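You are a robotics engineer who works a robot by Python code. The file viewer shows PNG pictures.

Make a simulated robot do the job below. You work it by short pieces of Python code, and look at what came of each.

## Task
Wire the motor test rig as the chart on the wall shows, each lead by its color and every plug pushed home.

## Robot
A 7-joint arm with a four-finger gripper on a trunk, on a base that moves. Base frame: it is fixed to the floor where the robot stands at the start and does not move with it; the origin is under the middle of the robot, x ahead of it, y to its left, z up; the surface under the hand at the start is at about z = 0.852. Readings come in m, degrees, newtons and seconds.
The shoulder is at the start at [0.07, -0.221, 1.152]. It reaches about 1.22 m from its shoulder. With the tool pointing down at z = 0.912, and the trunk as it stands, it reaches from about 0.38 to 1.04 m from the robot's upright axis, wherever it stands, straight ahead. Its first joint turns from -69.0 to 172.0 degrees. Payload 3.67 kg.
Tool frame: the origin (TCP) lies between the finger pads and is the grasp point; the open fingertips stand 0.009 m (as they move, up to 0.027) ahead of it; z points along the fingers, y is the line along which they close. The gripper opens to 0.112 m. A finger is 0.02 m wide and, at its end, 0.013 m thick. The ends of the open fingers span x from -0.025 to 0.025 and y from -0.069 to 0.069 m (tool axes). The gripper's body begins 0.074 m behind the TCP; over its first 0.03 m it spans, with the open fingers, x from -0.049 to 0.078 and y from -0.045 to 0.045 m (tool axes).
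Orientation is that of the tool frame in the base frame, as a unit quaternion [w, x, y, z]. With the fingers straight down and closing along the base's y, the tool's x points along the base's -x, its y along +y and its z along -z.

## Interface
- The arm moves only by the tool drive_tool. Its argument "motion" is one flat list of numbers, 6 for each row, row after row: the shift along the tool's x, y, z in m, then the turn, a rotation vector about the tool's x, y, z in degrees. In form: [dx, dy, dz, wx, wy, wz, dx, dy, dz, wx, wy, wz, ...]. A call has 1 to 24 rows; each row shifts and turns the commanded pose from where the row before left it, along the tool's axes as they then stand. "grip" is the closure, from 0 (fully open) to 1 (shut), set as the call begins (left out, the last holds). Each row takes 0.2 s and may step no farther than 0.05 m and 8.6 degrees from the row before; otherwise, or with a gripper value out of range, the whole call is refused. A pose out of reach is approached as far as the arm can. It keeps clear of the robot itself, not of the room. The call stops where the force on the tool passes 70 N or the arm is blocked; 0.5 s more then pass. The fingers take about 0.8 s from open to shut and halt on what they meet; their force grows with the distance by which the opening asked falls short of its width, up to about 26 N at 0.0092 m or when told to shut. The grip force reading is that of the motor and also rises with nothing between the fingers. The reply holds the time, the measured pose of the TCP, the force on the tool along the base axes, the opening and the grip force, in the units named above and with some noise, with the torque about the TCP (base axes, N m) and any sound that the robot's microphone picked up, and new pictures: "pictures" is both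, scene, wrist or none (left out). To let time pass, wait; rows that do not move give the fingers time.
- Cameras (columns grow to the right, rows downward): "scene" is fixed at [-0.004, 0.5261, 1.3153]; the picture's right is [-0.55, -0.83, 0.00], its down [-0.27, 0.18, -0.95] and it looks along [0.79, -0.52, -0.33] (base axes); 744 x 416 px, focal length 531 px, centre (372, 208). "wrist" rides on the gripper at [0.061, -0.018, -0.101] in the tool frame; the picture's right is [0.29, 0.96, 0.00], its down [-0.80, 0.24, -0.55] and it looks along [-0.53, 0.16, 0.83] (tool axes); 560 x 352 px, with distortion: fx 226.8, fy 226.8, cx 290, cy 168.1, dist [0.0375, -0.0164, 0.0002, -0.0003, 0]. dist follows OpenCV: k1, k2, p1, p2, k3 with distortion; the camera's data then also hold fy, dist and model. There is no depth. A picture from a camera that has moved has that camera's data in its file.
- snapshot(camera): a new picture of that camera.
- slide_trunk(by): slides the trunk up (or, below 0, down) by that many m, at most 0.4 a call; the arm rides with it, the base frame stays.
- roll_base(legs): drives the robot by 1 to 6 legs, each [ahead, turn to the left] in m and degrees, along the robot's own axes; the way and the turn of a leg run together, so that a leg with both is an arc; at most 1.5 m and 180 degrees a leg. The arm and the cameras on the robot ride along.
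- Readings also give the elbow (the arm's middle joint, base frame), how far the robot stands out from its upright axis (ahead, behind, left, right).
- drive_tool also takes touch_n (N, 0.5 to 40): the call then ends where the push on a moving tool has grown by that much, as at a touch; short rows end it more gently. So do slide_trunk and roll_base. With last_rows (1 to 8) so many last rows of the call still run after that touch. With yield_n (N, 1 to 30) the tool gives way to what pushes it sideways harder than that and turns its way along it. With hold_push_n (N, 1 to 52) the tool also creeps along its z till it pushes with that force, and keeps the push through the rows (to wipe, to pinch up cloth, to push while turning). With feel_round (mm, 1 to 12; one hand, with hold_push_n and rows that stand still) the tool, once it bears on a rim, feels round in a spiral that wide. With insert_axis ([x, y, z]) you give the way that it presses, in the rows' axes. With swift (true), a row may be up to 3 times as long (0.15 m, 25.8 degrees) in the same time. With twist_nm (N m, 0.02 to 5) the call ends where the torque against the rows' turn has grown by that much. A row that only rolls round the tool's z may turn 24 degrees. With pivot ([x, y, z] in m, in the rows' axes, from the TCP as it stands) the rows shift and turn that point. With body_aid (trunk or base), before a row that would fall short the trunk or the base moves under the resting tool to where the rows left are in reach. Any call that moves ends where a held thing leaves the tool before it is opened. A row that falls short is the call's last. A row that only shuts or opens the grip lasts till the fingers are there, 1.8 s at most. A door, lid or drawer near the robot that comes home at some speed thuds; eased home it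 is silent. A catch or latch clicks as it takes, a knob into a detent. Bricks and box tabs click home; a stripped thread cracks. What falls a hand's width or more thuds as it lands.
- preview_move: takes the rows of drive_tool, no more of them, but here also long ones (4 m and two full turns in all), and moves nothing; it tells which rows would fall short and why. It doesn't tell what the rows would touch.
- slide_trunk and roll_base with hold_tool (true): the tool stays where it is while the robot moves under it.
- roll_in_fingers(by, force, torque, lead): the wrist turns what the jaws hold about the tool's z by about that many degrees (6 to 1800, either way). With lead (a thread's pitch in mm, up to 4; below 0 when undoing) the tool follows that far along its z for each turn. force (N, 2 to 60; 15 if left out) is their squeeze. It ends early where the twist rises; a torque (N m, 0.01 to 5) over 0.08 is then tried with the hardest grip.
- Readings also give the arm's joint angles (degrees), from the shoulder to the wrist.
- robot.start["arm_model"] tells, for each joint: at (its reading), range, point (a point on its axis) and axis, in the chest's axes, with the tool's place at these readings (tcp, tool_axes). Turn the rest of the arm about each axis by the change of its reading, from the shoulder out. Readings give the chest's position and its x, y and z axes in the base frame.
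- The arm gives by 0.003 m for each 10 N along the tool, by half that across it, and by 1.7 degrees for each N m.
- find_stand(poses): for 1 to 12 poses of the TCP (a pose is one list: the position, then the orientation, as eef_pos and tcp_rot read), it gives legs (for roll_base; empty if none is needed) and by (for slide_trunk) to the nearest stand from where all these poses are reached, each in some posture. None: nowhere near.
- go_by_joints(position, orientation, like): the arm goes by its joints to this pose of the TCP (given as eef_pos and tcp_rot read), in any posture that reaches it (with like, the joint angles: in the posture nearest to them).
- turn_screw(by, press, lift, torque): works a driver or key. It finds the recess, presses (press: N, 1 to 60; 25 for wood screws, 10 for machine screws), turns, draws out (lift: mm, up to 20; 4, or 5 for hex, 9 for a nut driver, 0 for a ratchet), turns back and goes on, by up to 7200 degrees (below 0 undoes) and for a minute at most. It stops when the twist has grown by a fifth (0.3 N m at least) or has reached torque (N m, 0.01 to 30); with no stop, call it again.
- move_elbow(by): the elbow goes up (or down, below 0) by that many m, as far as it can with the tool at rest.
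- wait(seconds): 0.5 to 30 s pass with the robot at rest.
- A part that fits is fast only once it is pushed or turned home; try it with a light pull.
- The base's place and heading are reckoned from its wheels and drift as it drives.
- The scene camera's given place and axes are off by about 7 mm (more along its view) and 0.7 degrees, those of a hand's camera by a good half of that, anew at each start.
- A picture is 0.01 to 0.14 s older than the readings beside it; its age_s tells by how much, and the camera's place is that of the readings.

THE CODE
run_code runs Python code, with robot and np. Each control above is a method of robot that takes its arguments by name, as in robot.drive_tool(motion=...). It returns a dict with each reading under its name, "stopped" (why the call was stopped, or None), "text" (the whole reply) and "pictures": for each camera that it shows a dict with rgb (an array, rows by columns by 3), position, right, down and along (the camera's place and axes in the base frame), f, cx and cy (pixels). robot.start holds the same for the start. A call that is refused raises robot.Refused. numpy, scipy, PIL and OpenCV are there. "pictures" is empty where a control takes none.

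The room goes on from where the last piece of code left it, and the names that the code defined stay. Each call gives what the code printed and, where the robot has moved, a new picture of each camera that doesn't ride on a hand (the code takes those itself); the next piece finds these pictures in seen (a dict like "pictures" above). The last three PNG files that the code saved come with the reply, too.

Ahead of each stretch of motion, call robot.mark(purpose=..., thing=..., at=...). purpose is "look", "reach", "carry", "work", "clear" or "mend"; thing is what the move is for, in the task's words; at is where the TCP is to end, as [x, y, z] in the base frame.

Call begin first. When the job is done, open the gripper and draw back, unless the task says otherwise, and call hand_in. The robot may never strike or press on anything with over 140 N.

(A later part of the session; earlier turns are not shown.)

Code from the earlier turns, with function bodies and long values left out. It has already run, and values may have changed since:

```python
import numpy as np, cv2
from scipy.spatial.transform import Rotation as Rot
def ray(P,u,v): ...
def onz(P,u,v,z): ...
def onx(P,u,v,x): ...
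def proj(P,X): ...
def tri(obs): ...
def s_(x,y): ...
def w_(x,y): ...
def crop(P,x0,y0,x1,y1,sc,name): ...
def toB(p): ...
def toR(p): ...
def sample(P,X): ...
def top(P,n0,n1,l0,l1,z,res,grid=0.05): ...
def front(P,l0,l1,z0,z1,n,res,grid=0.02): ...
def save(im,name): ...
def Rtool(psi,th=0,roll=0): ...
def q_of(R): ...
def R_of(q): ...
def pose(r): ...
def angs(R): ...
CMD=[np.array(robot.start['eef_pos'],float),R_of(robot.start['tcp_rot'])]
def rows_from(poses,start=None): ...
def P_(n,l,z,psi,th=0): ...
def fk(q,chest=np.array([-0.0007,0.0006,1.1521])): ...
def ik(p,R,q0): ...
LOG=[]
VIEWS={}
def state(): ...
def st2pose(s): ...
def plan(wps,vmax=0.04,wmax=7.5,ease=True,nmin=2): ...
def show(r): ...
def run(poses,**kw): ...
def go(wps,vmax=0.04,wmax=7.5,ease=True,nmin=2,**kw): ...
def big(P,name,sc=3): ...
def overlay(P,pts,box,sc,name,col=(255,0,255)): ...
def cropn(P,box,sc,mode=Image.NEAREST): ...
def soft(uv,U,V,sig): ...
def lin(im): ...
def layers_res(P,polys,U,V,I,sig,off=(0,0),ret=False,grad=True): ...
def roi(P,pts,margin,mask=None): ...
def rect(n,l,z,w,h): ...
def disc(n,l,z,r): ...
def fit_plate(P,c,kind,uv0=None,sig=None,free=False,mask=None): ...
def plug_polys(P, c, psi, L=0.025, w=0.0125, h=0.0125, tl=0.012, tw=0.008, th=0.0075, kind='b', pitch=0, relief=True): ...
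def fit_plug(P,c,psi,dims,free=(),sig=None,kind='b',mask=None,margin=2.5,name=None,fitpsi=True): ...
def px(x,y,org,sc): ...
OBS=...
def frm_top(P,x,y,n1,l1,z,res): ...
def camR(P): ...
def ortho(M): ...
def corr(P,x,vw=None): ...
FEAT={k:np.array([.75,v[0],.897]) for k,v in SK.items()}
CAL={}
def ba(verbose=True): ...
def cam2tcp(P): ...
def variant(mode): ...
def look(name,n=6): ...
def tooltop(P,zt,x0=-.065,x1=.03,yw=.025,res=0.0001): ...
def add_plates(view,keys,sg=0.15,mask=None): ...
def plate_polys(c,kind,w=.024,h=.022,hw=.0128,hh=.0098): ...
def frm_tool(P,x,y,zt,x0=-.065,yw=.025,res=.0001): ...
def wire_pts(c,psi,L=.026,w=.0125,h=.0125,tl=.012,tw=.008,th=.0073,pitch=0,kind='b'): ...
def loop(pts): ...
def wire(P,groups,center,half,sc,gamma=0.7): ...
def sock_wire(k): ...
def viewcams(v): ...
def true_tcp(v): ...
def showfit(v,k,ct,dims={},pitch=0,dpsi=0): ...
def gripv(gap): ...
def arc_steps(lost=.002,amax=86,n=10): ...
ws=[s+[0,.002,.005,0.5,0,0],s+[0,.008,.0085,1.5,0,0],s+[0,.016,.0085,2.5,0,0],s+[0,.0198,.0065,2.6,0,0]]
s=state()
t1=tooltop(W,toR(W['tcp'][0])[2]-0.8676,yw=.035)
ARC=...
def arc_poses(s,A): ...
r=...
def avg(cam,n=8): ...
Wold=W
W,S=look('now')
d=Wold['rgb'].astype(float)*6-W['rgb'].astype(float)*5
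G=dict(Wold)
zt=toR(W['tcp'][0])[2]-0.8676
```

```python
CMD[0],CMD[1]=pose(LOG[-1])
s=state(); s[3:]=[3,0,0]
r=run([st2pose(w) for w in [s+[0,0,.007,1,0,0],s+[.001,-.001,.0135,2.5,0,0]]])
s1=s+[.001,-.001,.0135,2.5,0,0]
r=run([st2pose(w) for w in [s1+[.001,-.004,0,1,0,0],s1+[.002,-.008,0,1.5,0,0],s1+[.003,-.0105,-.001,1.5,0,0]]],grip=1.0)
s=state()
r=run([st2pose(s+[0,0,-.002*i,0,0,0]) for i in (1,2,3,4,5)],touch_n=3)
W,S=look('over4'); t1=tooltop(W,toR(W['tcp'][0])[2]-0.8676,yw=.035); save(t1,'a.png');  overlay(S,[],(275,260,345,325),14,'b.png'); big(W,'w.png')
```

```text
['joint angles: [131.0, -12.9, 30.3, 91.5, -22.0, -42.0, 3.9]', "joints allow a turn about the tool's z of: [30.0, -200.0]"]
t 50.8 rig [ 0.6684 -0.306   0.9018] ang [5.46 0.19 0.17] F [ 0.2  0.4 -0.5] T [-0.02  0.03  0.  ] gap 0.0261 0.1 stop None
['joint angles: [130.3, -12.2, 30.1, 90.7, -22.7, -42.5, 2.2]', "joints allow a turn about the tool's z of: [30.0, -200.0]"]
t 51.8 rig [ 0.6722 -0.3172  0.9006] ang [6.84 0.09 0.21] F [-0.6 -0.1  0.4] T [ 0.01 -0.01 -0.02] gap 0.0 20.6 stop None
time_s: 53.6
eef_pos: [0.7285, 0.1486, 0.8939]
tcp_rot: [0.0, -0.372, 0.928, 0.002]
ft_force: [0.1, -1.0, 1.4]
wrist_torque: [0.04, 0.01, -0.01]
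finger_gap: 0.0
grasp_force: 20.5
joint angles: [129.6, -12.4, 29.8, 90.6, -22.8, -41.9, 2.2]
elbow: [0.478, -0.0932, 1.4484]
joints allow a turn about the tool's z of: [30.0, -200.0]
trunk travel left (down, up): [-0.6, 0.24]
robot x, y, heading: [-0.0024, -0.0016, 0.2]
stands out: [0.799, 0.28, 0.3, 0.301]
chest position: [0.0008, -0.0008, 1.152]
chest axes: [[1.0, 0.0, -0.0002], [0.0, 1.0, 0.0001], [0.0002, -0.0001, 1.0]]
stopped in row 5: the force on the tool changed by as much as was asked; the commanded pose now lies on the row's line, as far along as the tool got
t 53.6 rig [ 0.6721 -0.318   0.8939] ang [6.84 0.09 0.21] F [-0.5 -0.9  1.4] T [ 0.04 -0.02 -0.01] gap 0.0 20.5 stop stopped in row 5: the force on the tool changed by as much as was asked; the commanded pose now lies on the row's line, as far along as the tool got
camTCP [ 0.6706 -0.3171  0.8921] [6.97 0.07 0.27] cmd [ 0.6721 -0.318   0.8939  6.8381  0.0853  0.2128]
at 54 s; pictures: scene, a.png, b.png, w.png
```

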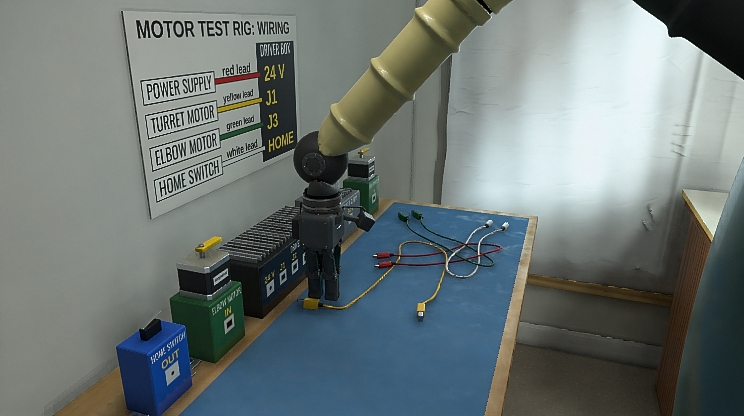

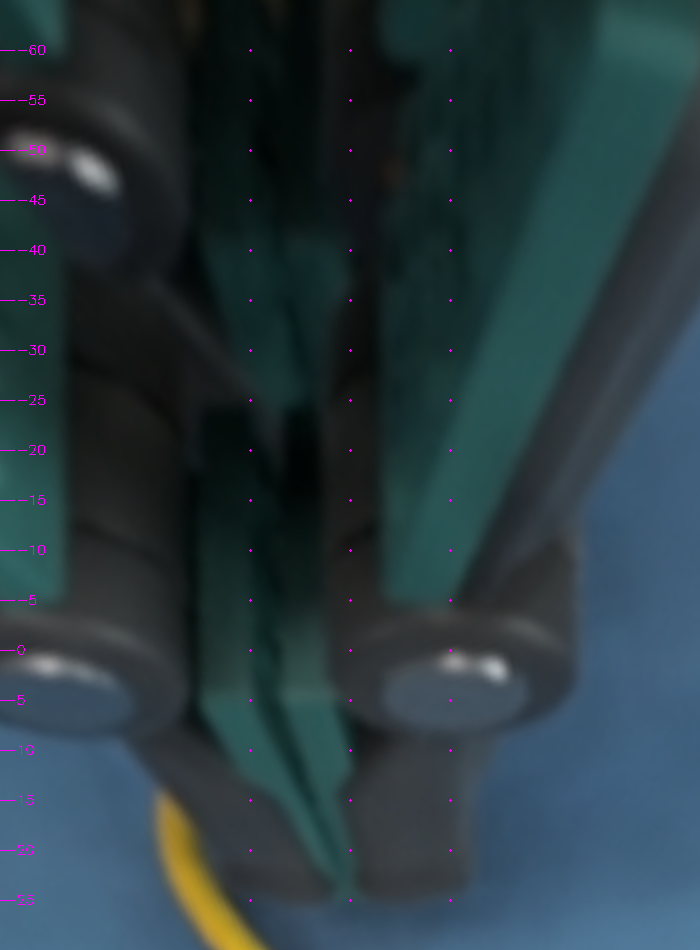

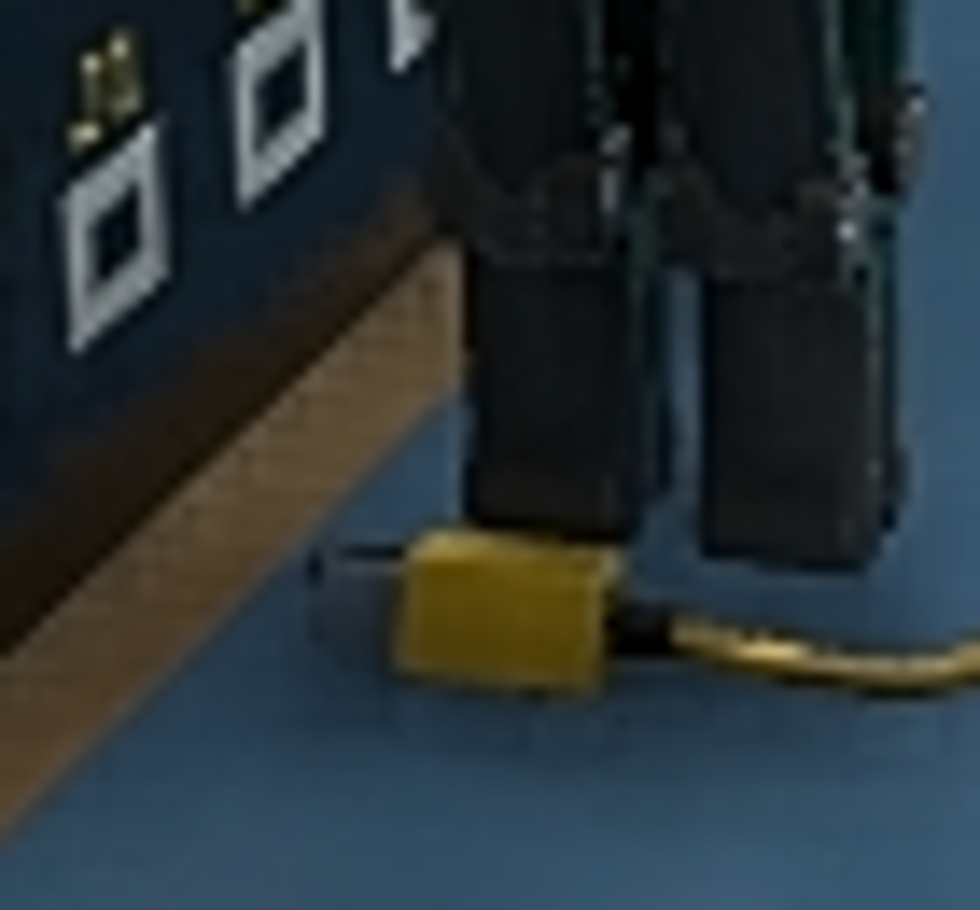

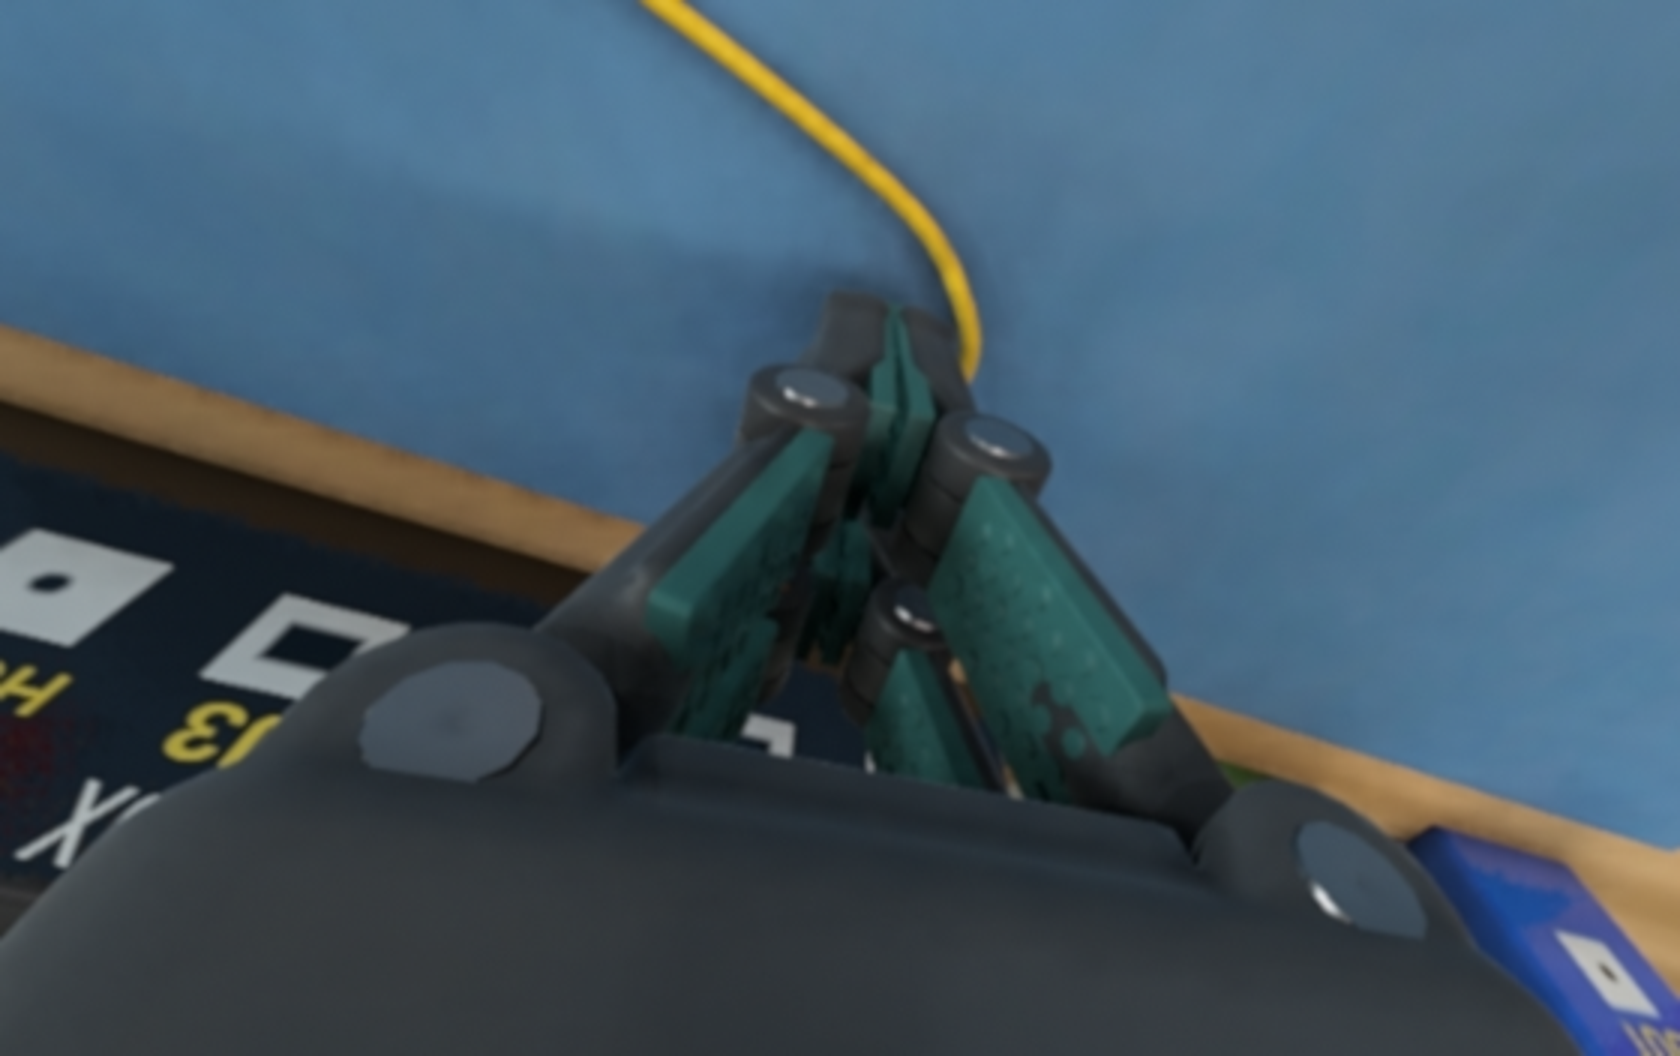

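```python
A0=state(); A0[3:]=[7,0,0]
ARC1=np.array([(0,-.4),(1.5,-.5),(4,-.5),(6.5,-.7),(9,-1.2),(11.5,-2.2),(13.5,-3.5)])/1000
r=run(arc_poses(A0,ARC1),hold_push_n=3)
W,S=look('half4'); overlay(S,[],(285,270,355,325),14,'b.png');
```

```text
time_s: 55.5
eef_pos: [0.7365, 0.1386, 0.8847]
tcp_rot: [0.0, -0.372, 0.928, 0.002]
ft_force: [1.1, 0.3, 0.4]
wrist_torque: [0.0, 0.03, -0.02]
finger_gap: 0.0
grasp_force: 20.6
joint angles: [128.6, -11.8, 29.0, 90.0, -23.1, -41.8, 1.3]
elbow: [0.4863, -0.0989, 1.4425]
joints allow a turn about the tool's z of: [40.0, -200.0]
trunk travel left (down, up): [-0.6, 0.24]
robot x, y, heading: [-0.0024, -0.0016, 0.2]
stands out: [0.808, 0.28, 0.3, 0.301]
chest position: [0.0008, -0.001, 1.152]
chest axes: [[1.0, 0.0, -0.0002], [0.0, 1.0, 0.0002], [0.0002, -0.0002, 1.0]]
t 55.5 rig [ 0.6725 -0.3308  0.8847] ang [6.84 0.09 0.21] F [ 1.1 -0.4  0.4] T [ 0.02  0.02 -0.02] gap 0.0 20.6 stop None
camTCP [ 0.674  -0.3313  0.885 ] [6.84 0.1  0.25] cmd [ 0.6725 -0.3308  0.8847  6.8381  0.0853  0.2128]
at 56 s; pictures: scene, b.png
```

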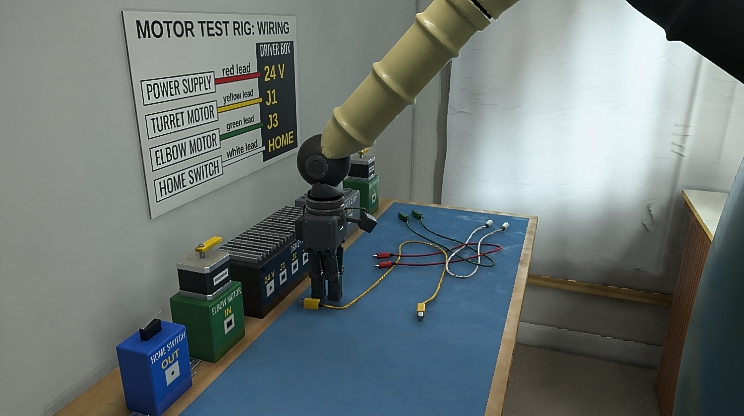

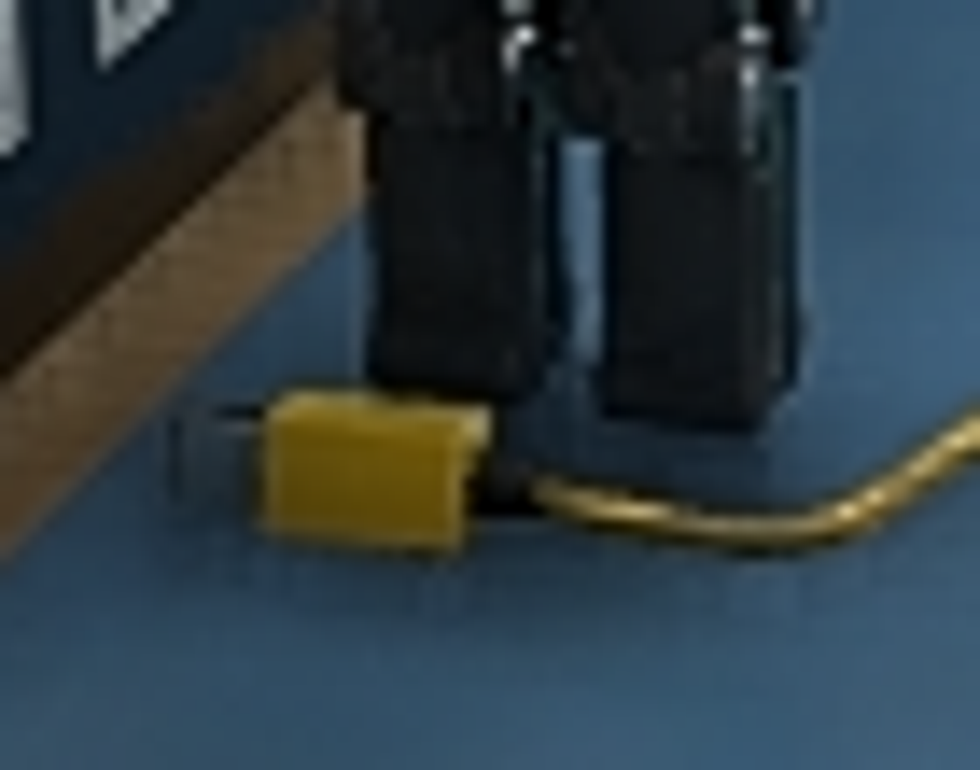

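```python
def wire6(c,psi,pitch,roll,L=.026,w=.013,h=.0145,tl=.014,tw=.008,th=.0117):
    p,t=np.radians([psi,pitch]); d=toB([np.cos(p)*np.cos(t),np.sin(p)*np.cos(t),np.sin(t)]); s=toB([-np.sin(p),np.cos(p),0]); u=np.cross(d,s)
    Q=Rot.from_rotvec(d*np.radians(roll)).as_matrix(); s,u=Q@s,Q@u; C=toB(c); E=[]
    for a0,a1,ww,hh in((-L,0,w,h),(0,tl,tw,th)):
        ring=[i*ww/2*s+j*hh/2*u for i,j in((-1,-1),(1,-1),(1,1),(-1,1))]
        for i in range(4):
            for a in(a0,a1): E.append((C+a*d+ring[i],C+a*d+ring[(i+1)%4]))
            E.append((C+a0*d+ring[i],C+a1*d+ring[i]))
    return E
Wn=corr(VIEWS['now'][0],CAL['xw']); Sn=corr(avg('scene',15),CAL['xs'])
c=np.array([.698,-.2985,.8595])
G=[(wire6(c,6.5,0,0),(255,0,255))]
save(wire(Wn,G,c-[.01,0,0],36,12,0.6),'a.png'); save(wire(Sn,G,c-[.012,0,0],18,24,0.6),'b.png'); big(W,'w.png')
```

```text
crop origin 245 128 scale 12
crop origin 293 285 scale 24
at 56 s; pictures: a.png, b.png, w.png
```

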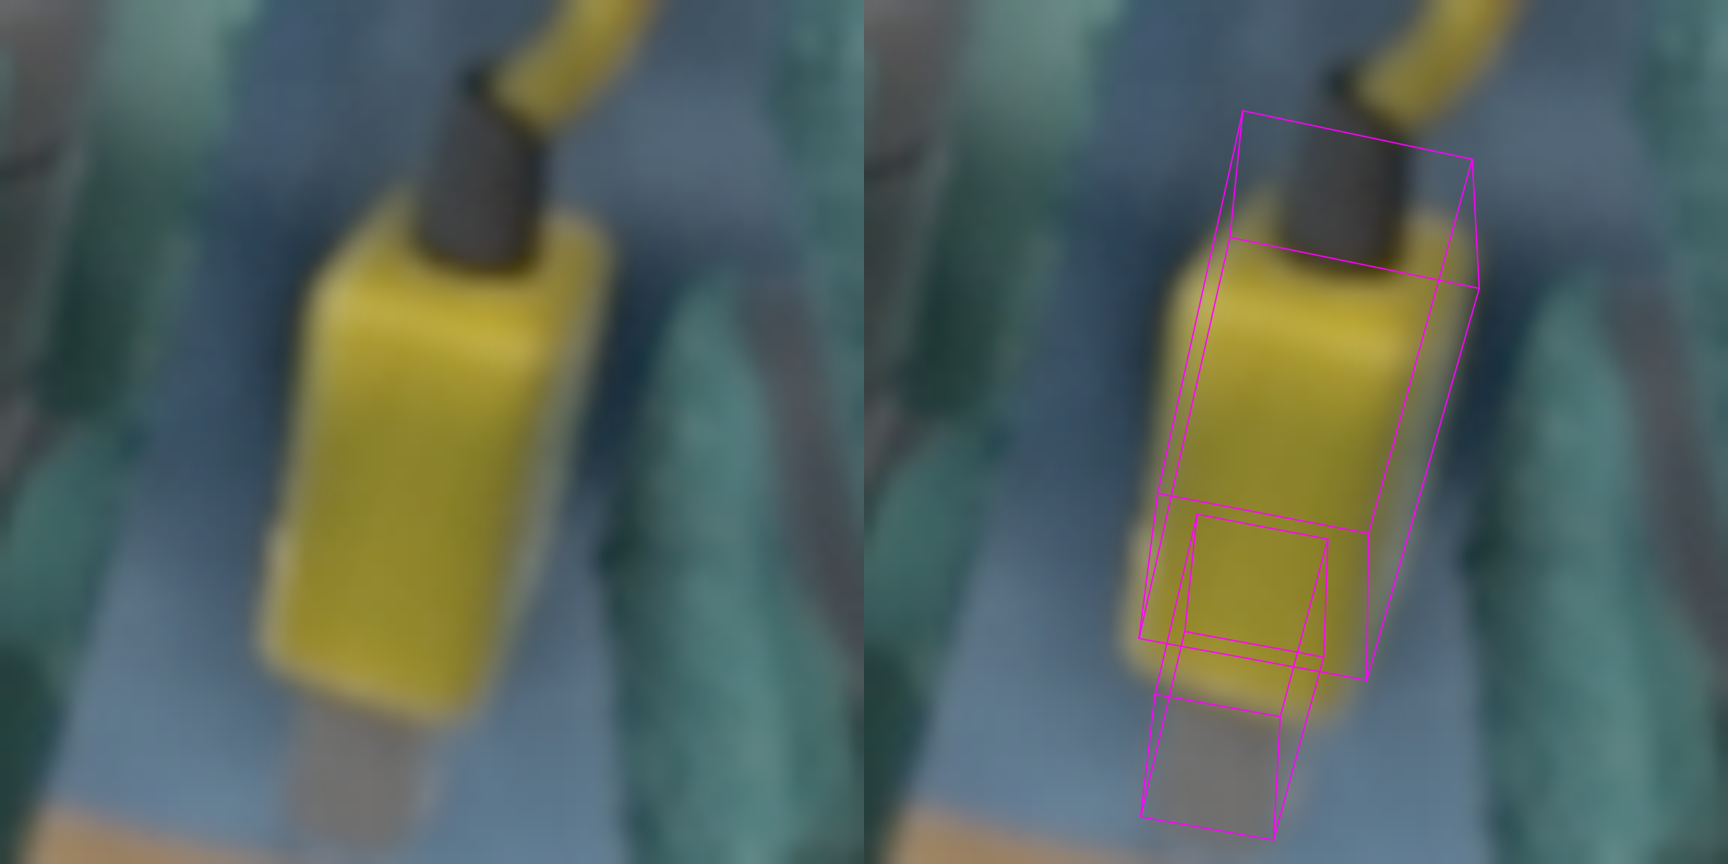

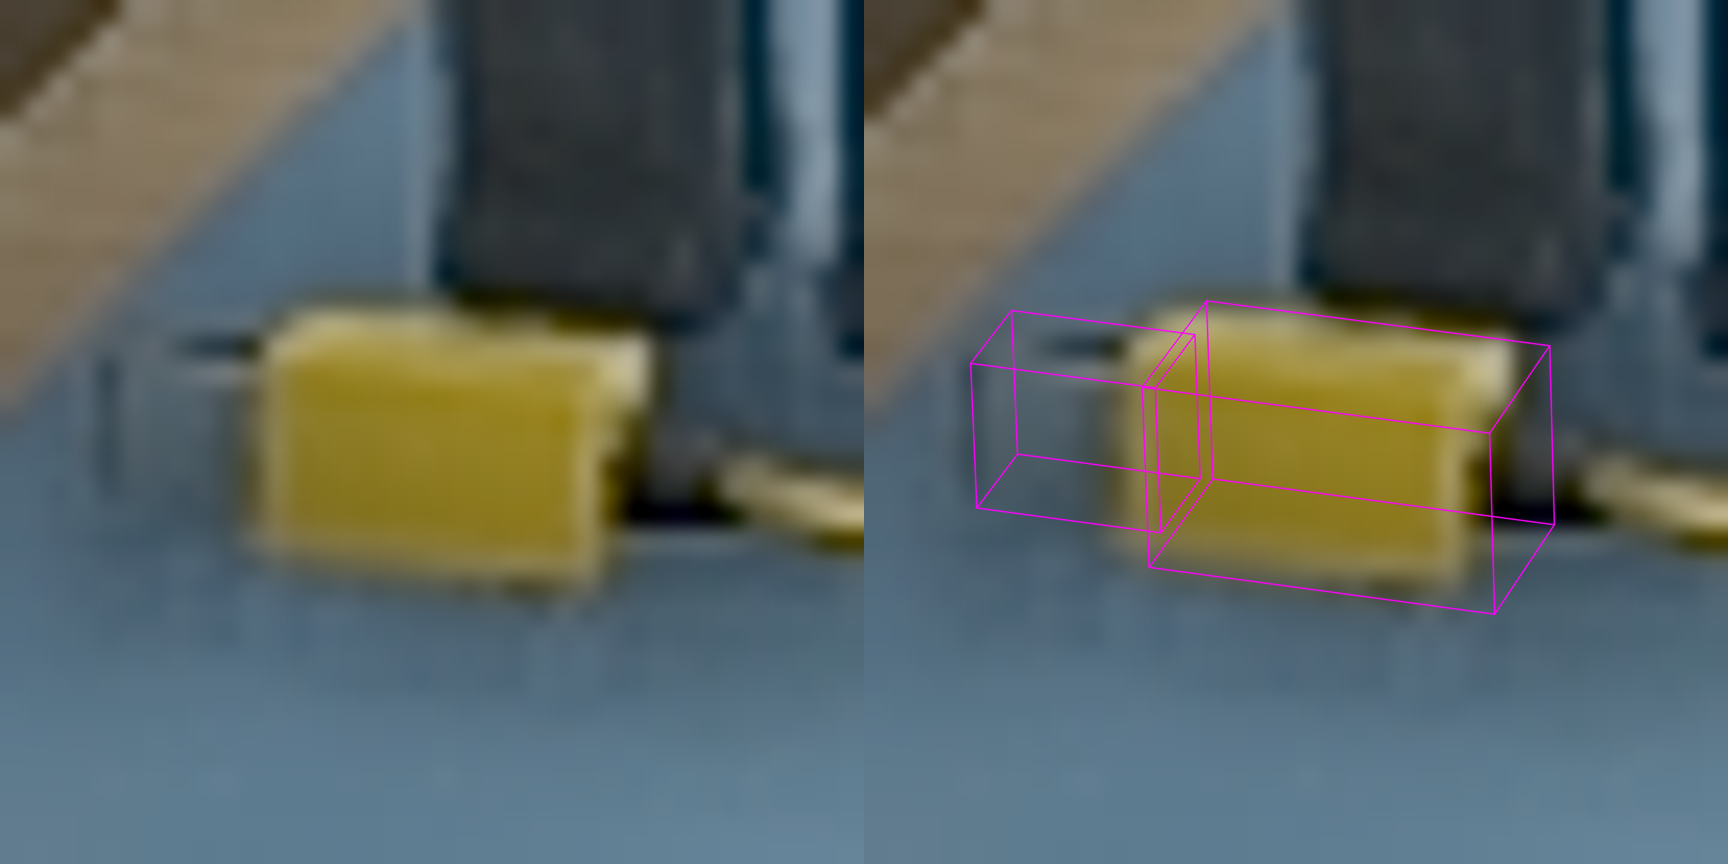

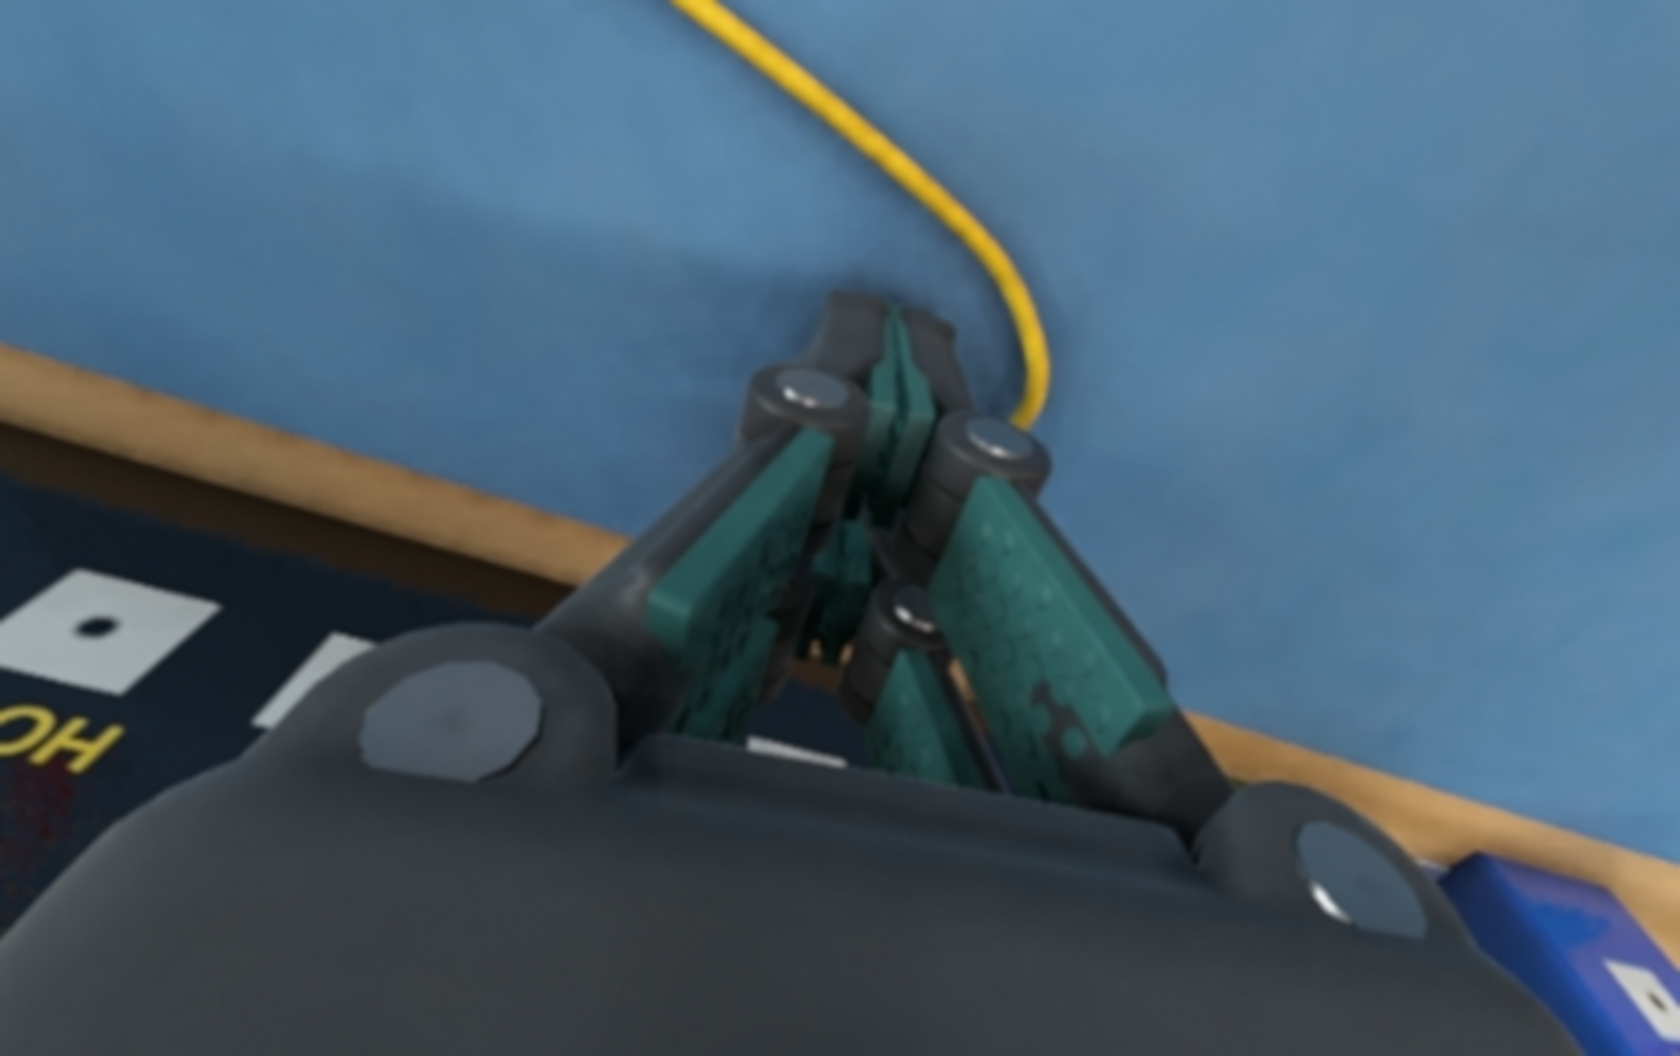

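```python
CMD[0],CMD[1]=pose(LOG[-1])
s=state(); s[3:]=[6.8,0,0]
# rise, then over the plug while opening
r=run([st2pose(w) for w in [s+[0,0,.009,0,0,0],s+[-.001,.005,.018,0,0,0],s+[-.002,.012,.020,0,0,0]]])
s1=state()
tgt=np.r_[.6705,-.3085,.8815,6.8,0,0]
r=run([st2pose(w) for w in [np.r_[.6705,-.312,.9045,6.8,0,0],np.r_[.6705,-.3085,.902,6.8,0,0],np.r_[.6705,-.3078,.894,6.8,0,0],np.r_[.6705,-.3078,.886,6.8,0,0],np.r_[.6705,-.3078,.8818,6.8,0,0]]],grip=gripv(.031))
W,S=look('sc0'); save(tooltop(W,toR(W['tcp'][0])[2]-0.858,yw=.035),'a.png');  overlay(S,[],(285,270,355,325),14,'b.png');
```

```text
['joint angles: [130.6, -12.3, 30.1, 90.5, -22.3, -43.4, 1.9]', "joints allow a turn about the tool's z of: [30.0, -200.0]"]
t 56.5 rig [ 0.6711 -0.3168  0.9049] ang [ 6.84 -0.53  0.21] F [ 0.1 -0.7 -0.5] T [-0.04  0.    0.02] gap 0.0 20.9 stop None
['joint angles: [129.3, -13.7, 29.6, 90.6, -22.3, -41.5, 2.7]', "joints allow a turn about the tool's z of: [20.0, -200.0]"]
t 58.0 rig [ 0.6704 -0.3075  0.8823] ang [ 6.84 -0.53  0.21] F [ 0.1  0.5 -0.1] T [ 0.01 -0.01  0.02] gap 0.0305 0.1 stop None
camTCP [ 0.6701 -0.3063  0.8833] [ 6.89 -0.4   0.1 ] cmd [ 0.6705 -0.3078  0.8818  6.8     0.      0.    ]
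at 58 s; pictures: scene, a.png, b.png
```

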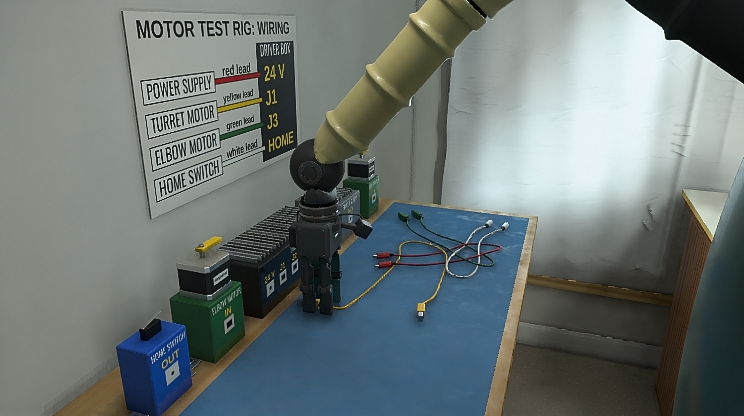

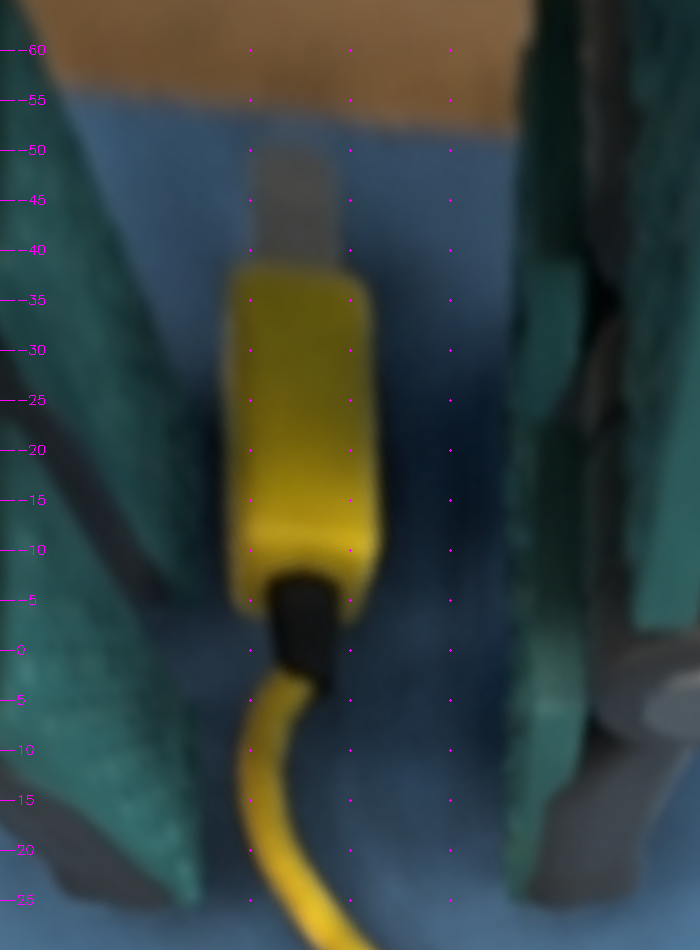

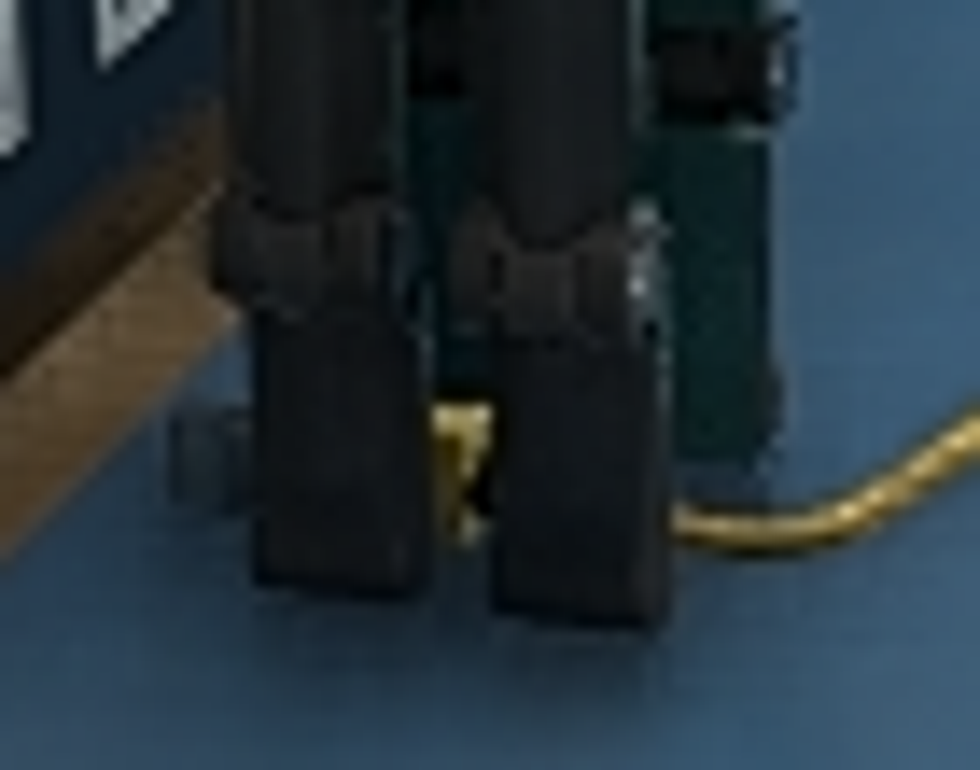

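```python
A0=state()
SC=np.array([(2.5,-1.2),(5,-1.4),(6.5,.9),(8,3.3),(10,5.6),(12.5,7.4),(15.5,8.6),(18.5,9.1),(21,9.1)])/1000
r=run(arc_poses(A0,SC))
W,S=look('sc1'); save(tooltop(W,toR(W['tcp'][0])[2]-0.866,yw=.035),'a.png');  overlay(S,[],(285,270,355,325),14,'b.png');
```

```text
['joint angles: [129.1, -12.2, 29.1, 89.6, -22.5, -42.8, 1.1]', "joints allow a turn about the tool's z of: [30.0, -200.0]"]
t 60.0 rig [ 0.6739 -0.3277  0.8905] ang [ 6.84 -0.53  0.21] F [ 0.6 -0.9 -0.1] T [0.02 0.03 0.  ] gap 0.0305 0.1 stop None
camTCP [ 0.6733 -0.3282  0.8918] [ 6.84 -0.53  0.25] cmd [ 0.673  -0.3287  0.8909  6.8     0.      0.    ]
at 60 s; pictures: scene, a.png, b.png
```

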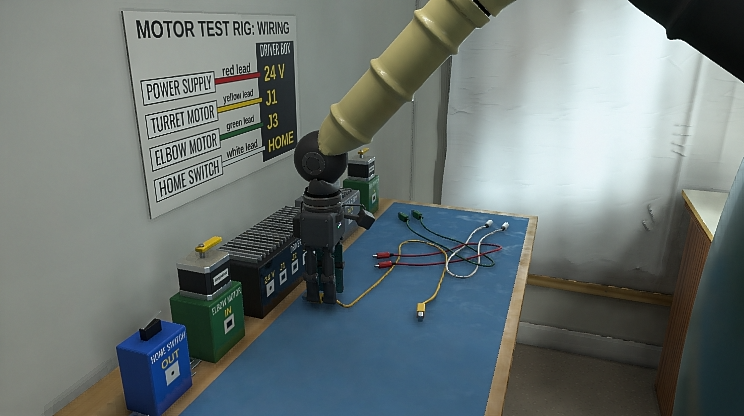

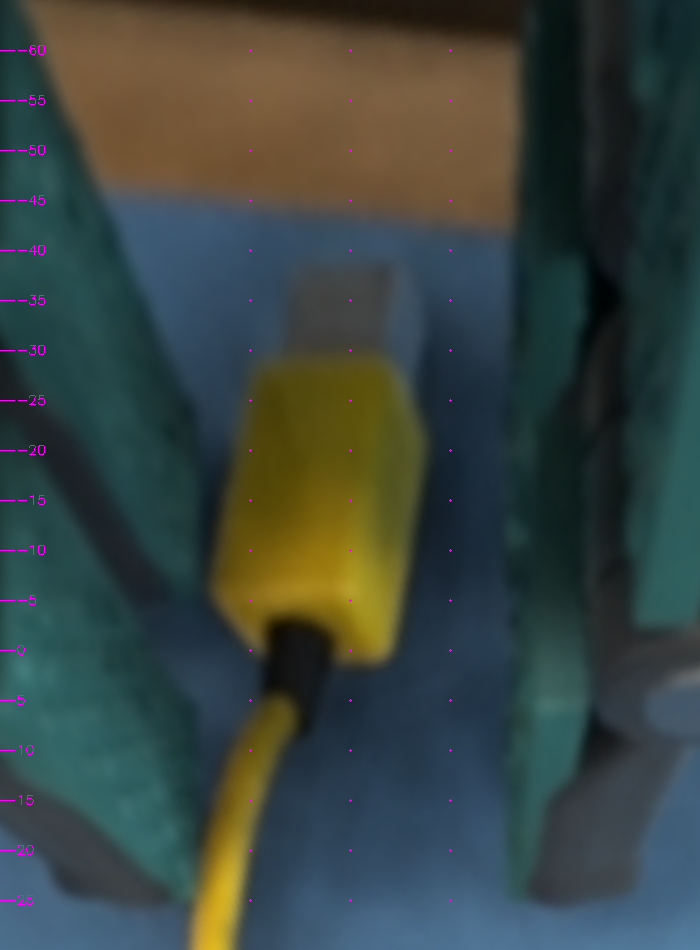

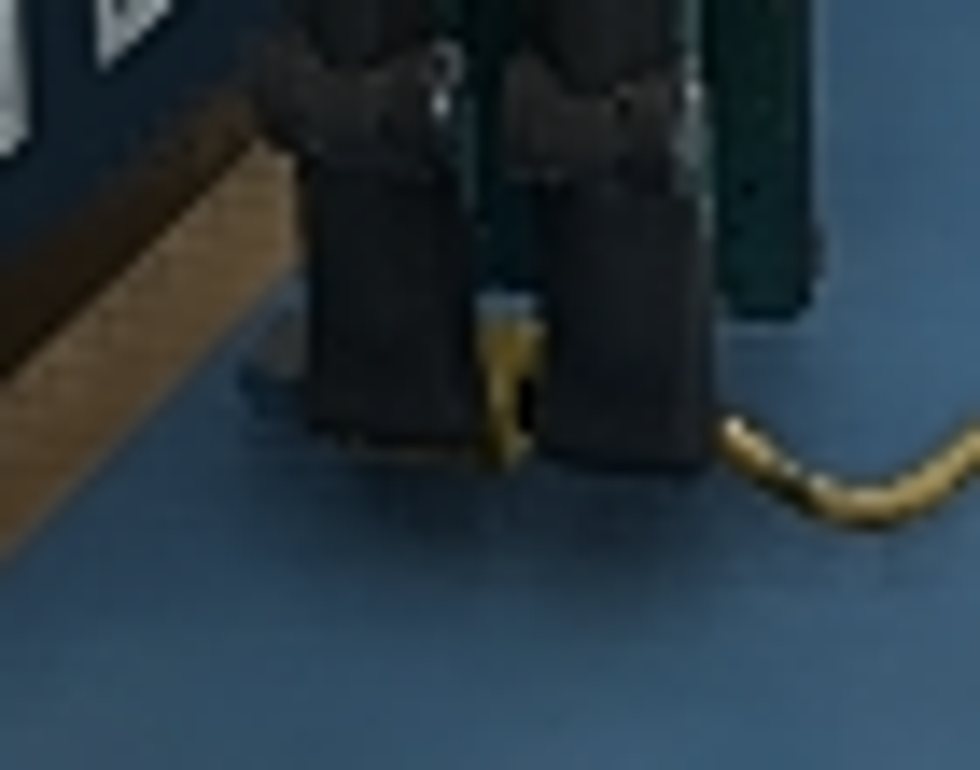

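```python
s=state()
r=run([st2pose(w) for w in [s+[-.001,0,-.004,-2,0,0],s+[-.002,.0005,-.008,-4,0,0],s+[-.002,.001,-.0093,-5,0,0]]])
r=run([tuple(CMD)],grip=1.0)
W,S=look('grip2_y2'); save(tooltop(W,toR(W['tcp'][0])[2]-0.866,yw=.035),'a.png');  overlay(S,[],(285,270,355,325),14,'b.png');
```

```text
['joint angles: [129.1, -13.4, 27.8, 90.0, -20.9, -41.4, 4.9]', "joints allow a turn about the tool's z of: [30.0, -200.0]"]
t 61.1 rig [ 0.6715 -0.3286  0.8817] ang [ 2.05 -0.36  0.01] F [-0.6  0.1 -0.7] T [-0.01 -0.01 -0.01] gap 0.0305 0.0 stop None
['mean force: [0.46, 0.07, 0.23]', 'joint angles: [129.1, -13.4, 27.8, 90.0, -20.9, -41.4, 4.9]', "joints allow a turn about the tool's z of: [30.0, -200.0]"]
t 61.8 rig [ 0.6716 -0.3283  0.8818] ang [ 2.05 -0.36  0.01] F [ 0.3 -0.2 -0.1] T [0.04 0.01 0.02] gap 0.0161 25.7 stop None
camTCP [ 0.6706 -0.3282  0.8828] [ 2.1  -0.35 -0.16] cmd [ 0.671  -0.3277  0.8816  1.8     0.      0.    ]
at 62 s; pictures: scene, a.png, b.png
```

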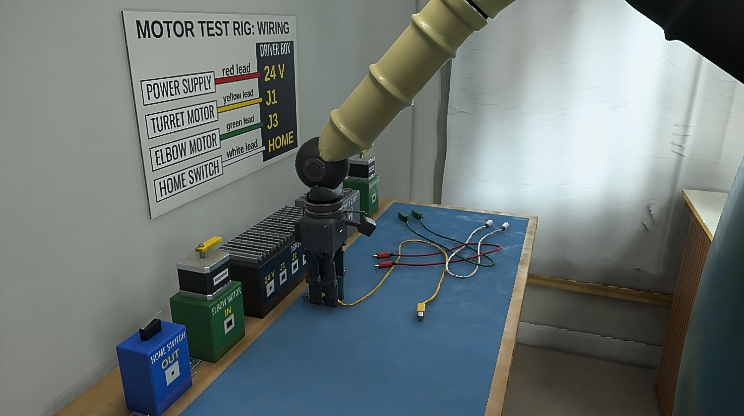

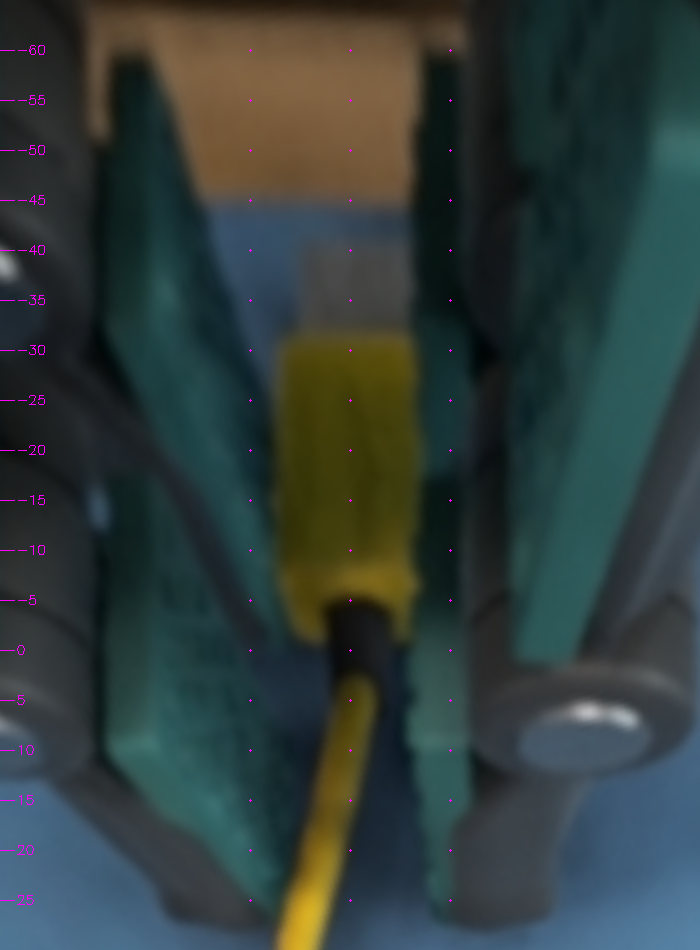

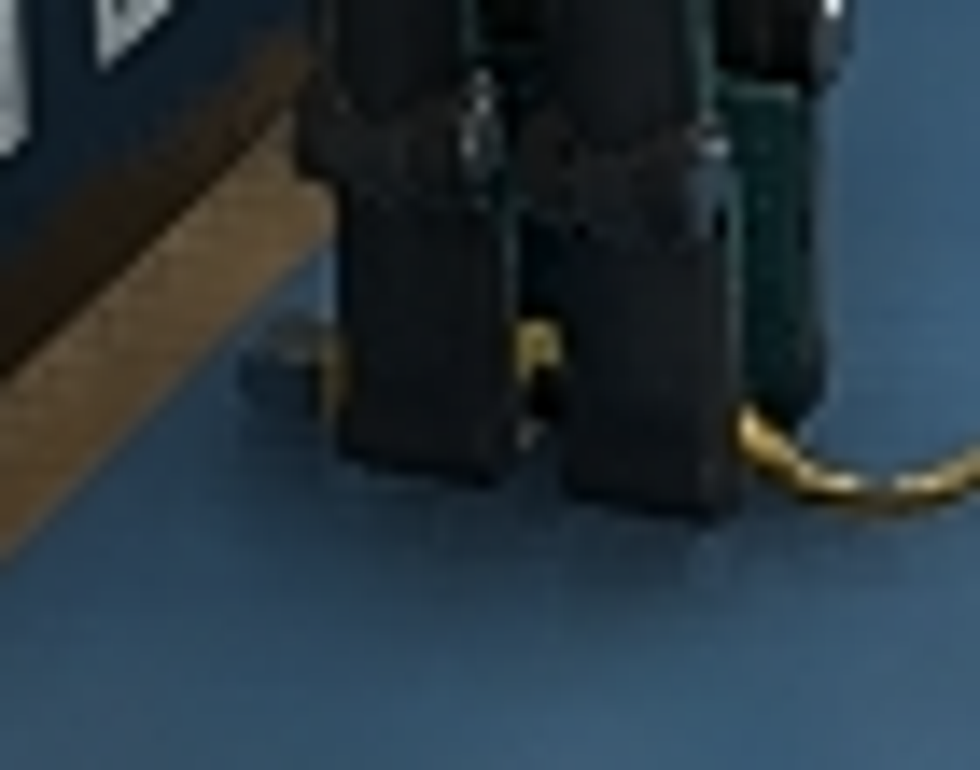

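```python
robot.mark(purpose='carry',thing='yellow lead, plug to J1',at=list(map(float,toB([.7175,-.3145,.916]))))
r=go([[.676,-.324,.902,1.5,0.2],[.688,-.316,.9145,0.6,0.3],[.698,-.3142,.916,0.5,0.3]],vmax=.018)
W,S=look('pre2_J1')
DB=dict(L=.026,w=.0152,h=.013,tl=.014,tw=.0117,th=.008)
add_plates('pre2_J1',['J3','HOME'],0.2)
uv,e,x=fit_plate(W,FEAT['el'],'b',free=True); print(uv,e,x)
if e<.05: OBS.append(('pre2_J1','el',uv,.2))
ba(False); print(CAL['Vw']['pre2_J1'].round(2))
showfit('pre2_J1','J1',[-.0315,0.0003,.0225],DB)
```

```text
['joint angles: [130.2, -14.3, 29.2, 86.0, -19.2, -45.6, 5.6]', "joints allow a turn about the tool's z of: [20.0, -200.0]"]
t 63.2 rig [ 0.6982 -0.3157  0.9162] ang [ 0.71  0.07 -0.15] F [-0.1 -0.  -0.5] T [0.   0.   0.01] gap 0.0161 25.4 stop None
camTCP [ 0.6979 -0.3162  0.9169] [ 0.86 -0.01 -0.03] cmd [ 0.698  -0.3142  0.916   0.5     0.3    -0.    ]
pre2_J1 J3 [136.01 171.87] [-1.67 -0.98] 0.047
pre2_J1 HOME [ 58.91 155.06] [-2.38 -1.2 ] 0.036
[459.1704 244.5857] 0.029238113494816455 [25.5641 22.9954 13.165   9.2403  1.0206]
[ 0.25  0.6  -0.3  -0.03 -0.02  0.03]
crop origin 234 136 scale 11
crop origin 272 255 scale 20
plug front [ 0.7299 -0.3151  0.8941] socket [ 0.7487 -0.3142  0.8934] socket-plug [18.8491  0.9093 -0.6591]
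at 63 s; pictures: scene, a.png, b.png
```

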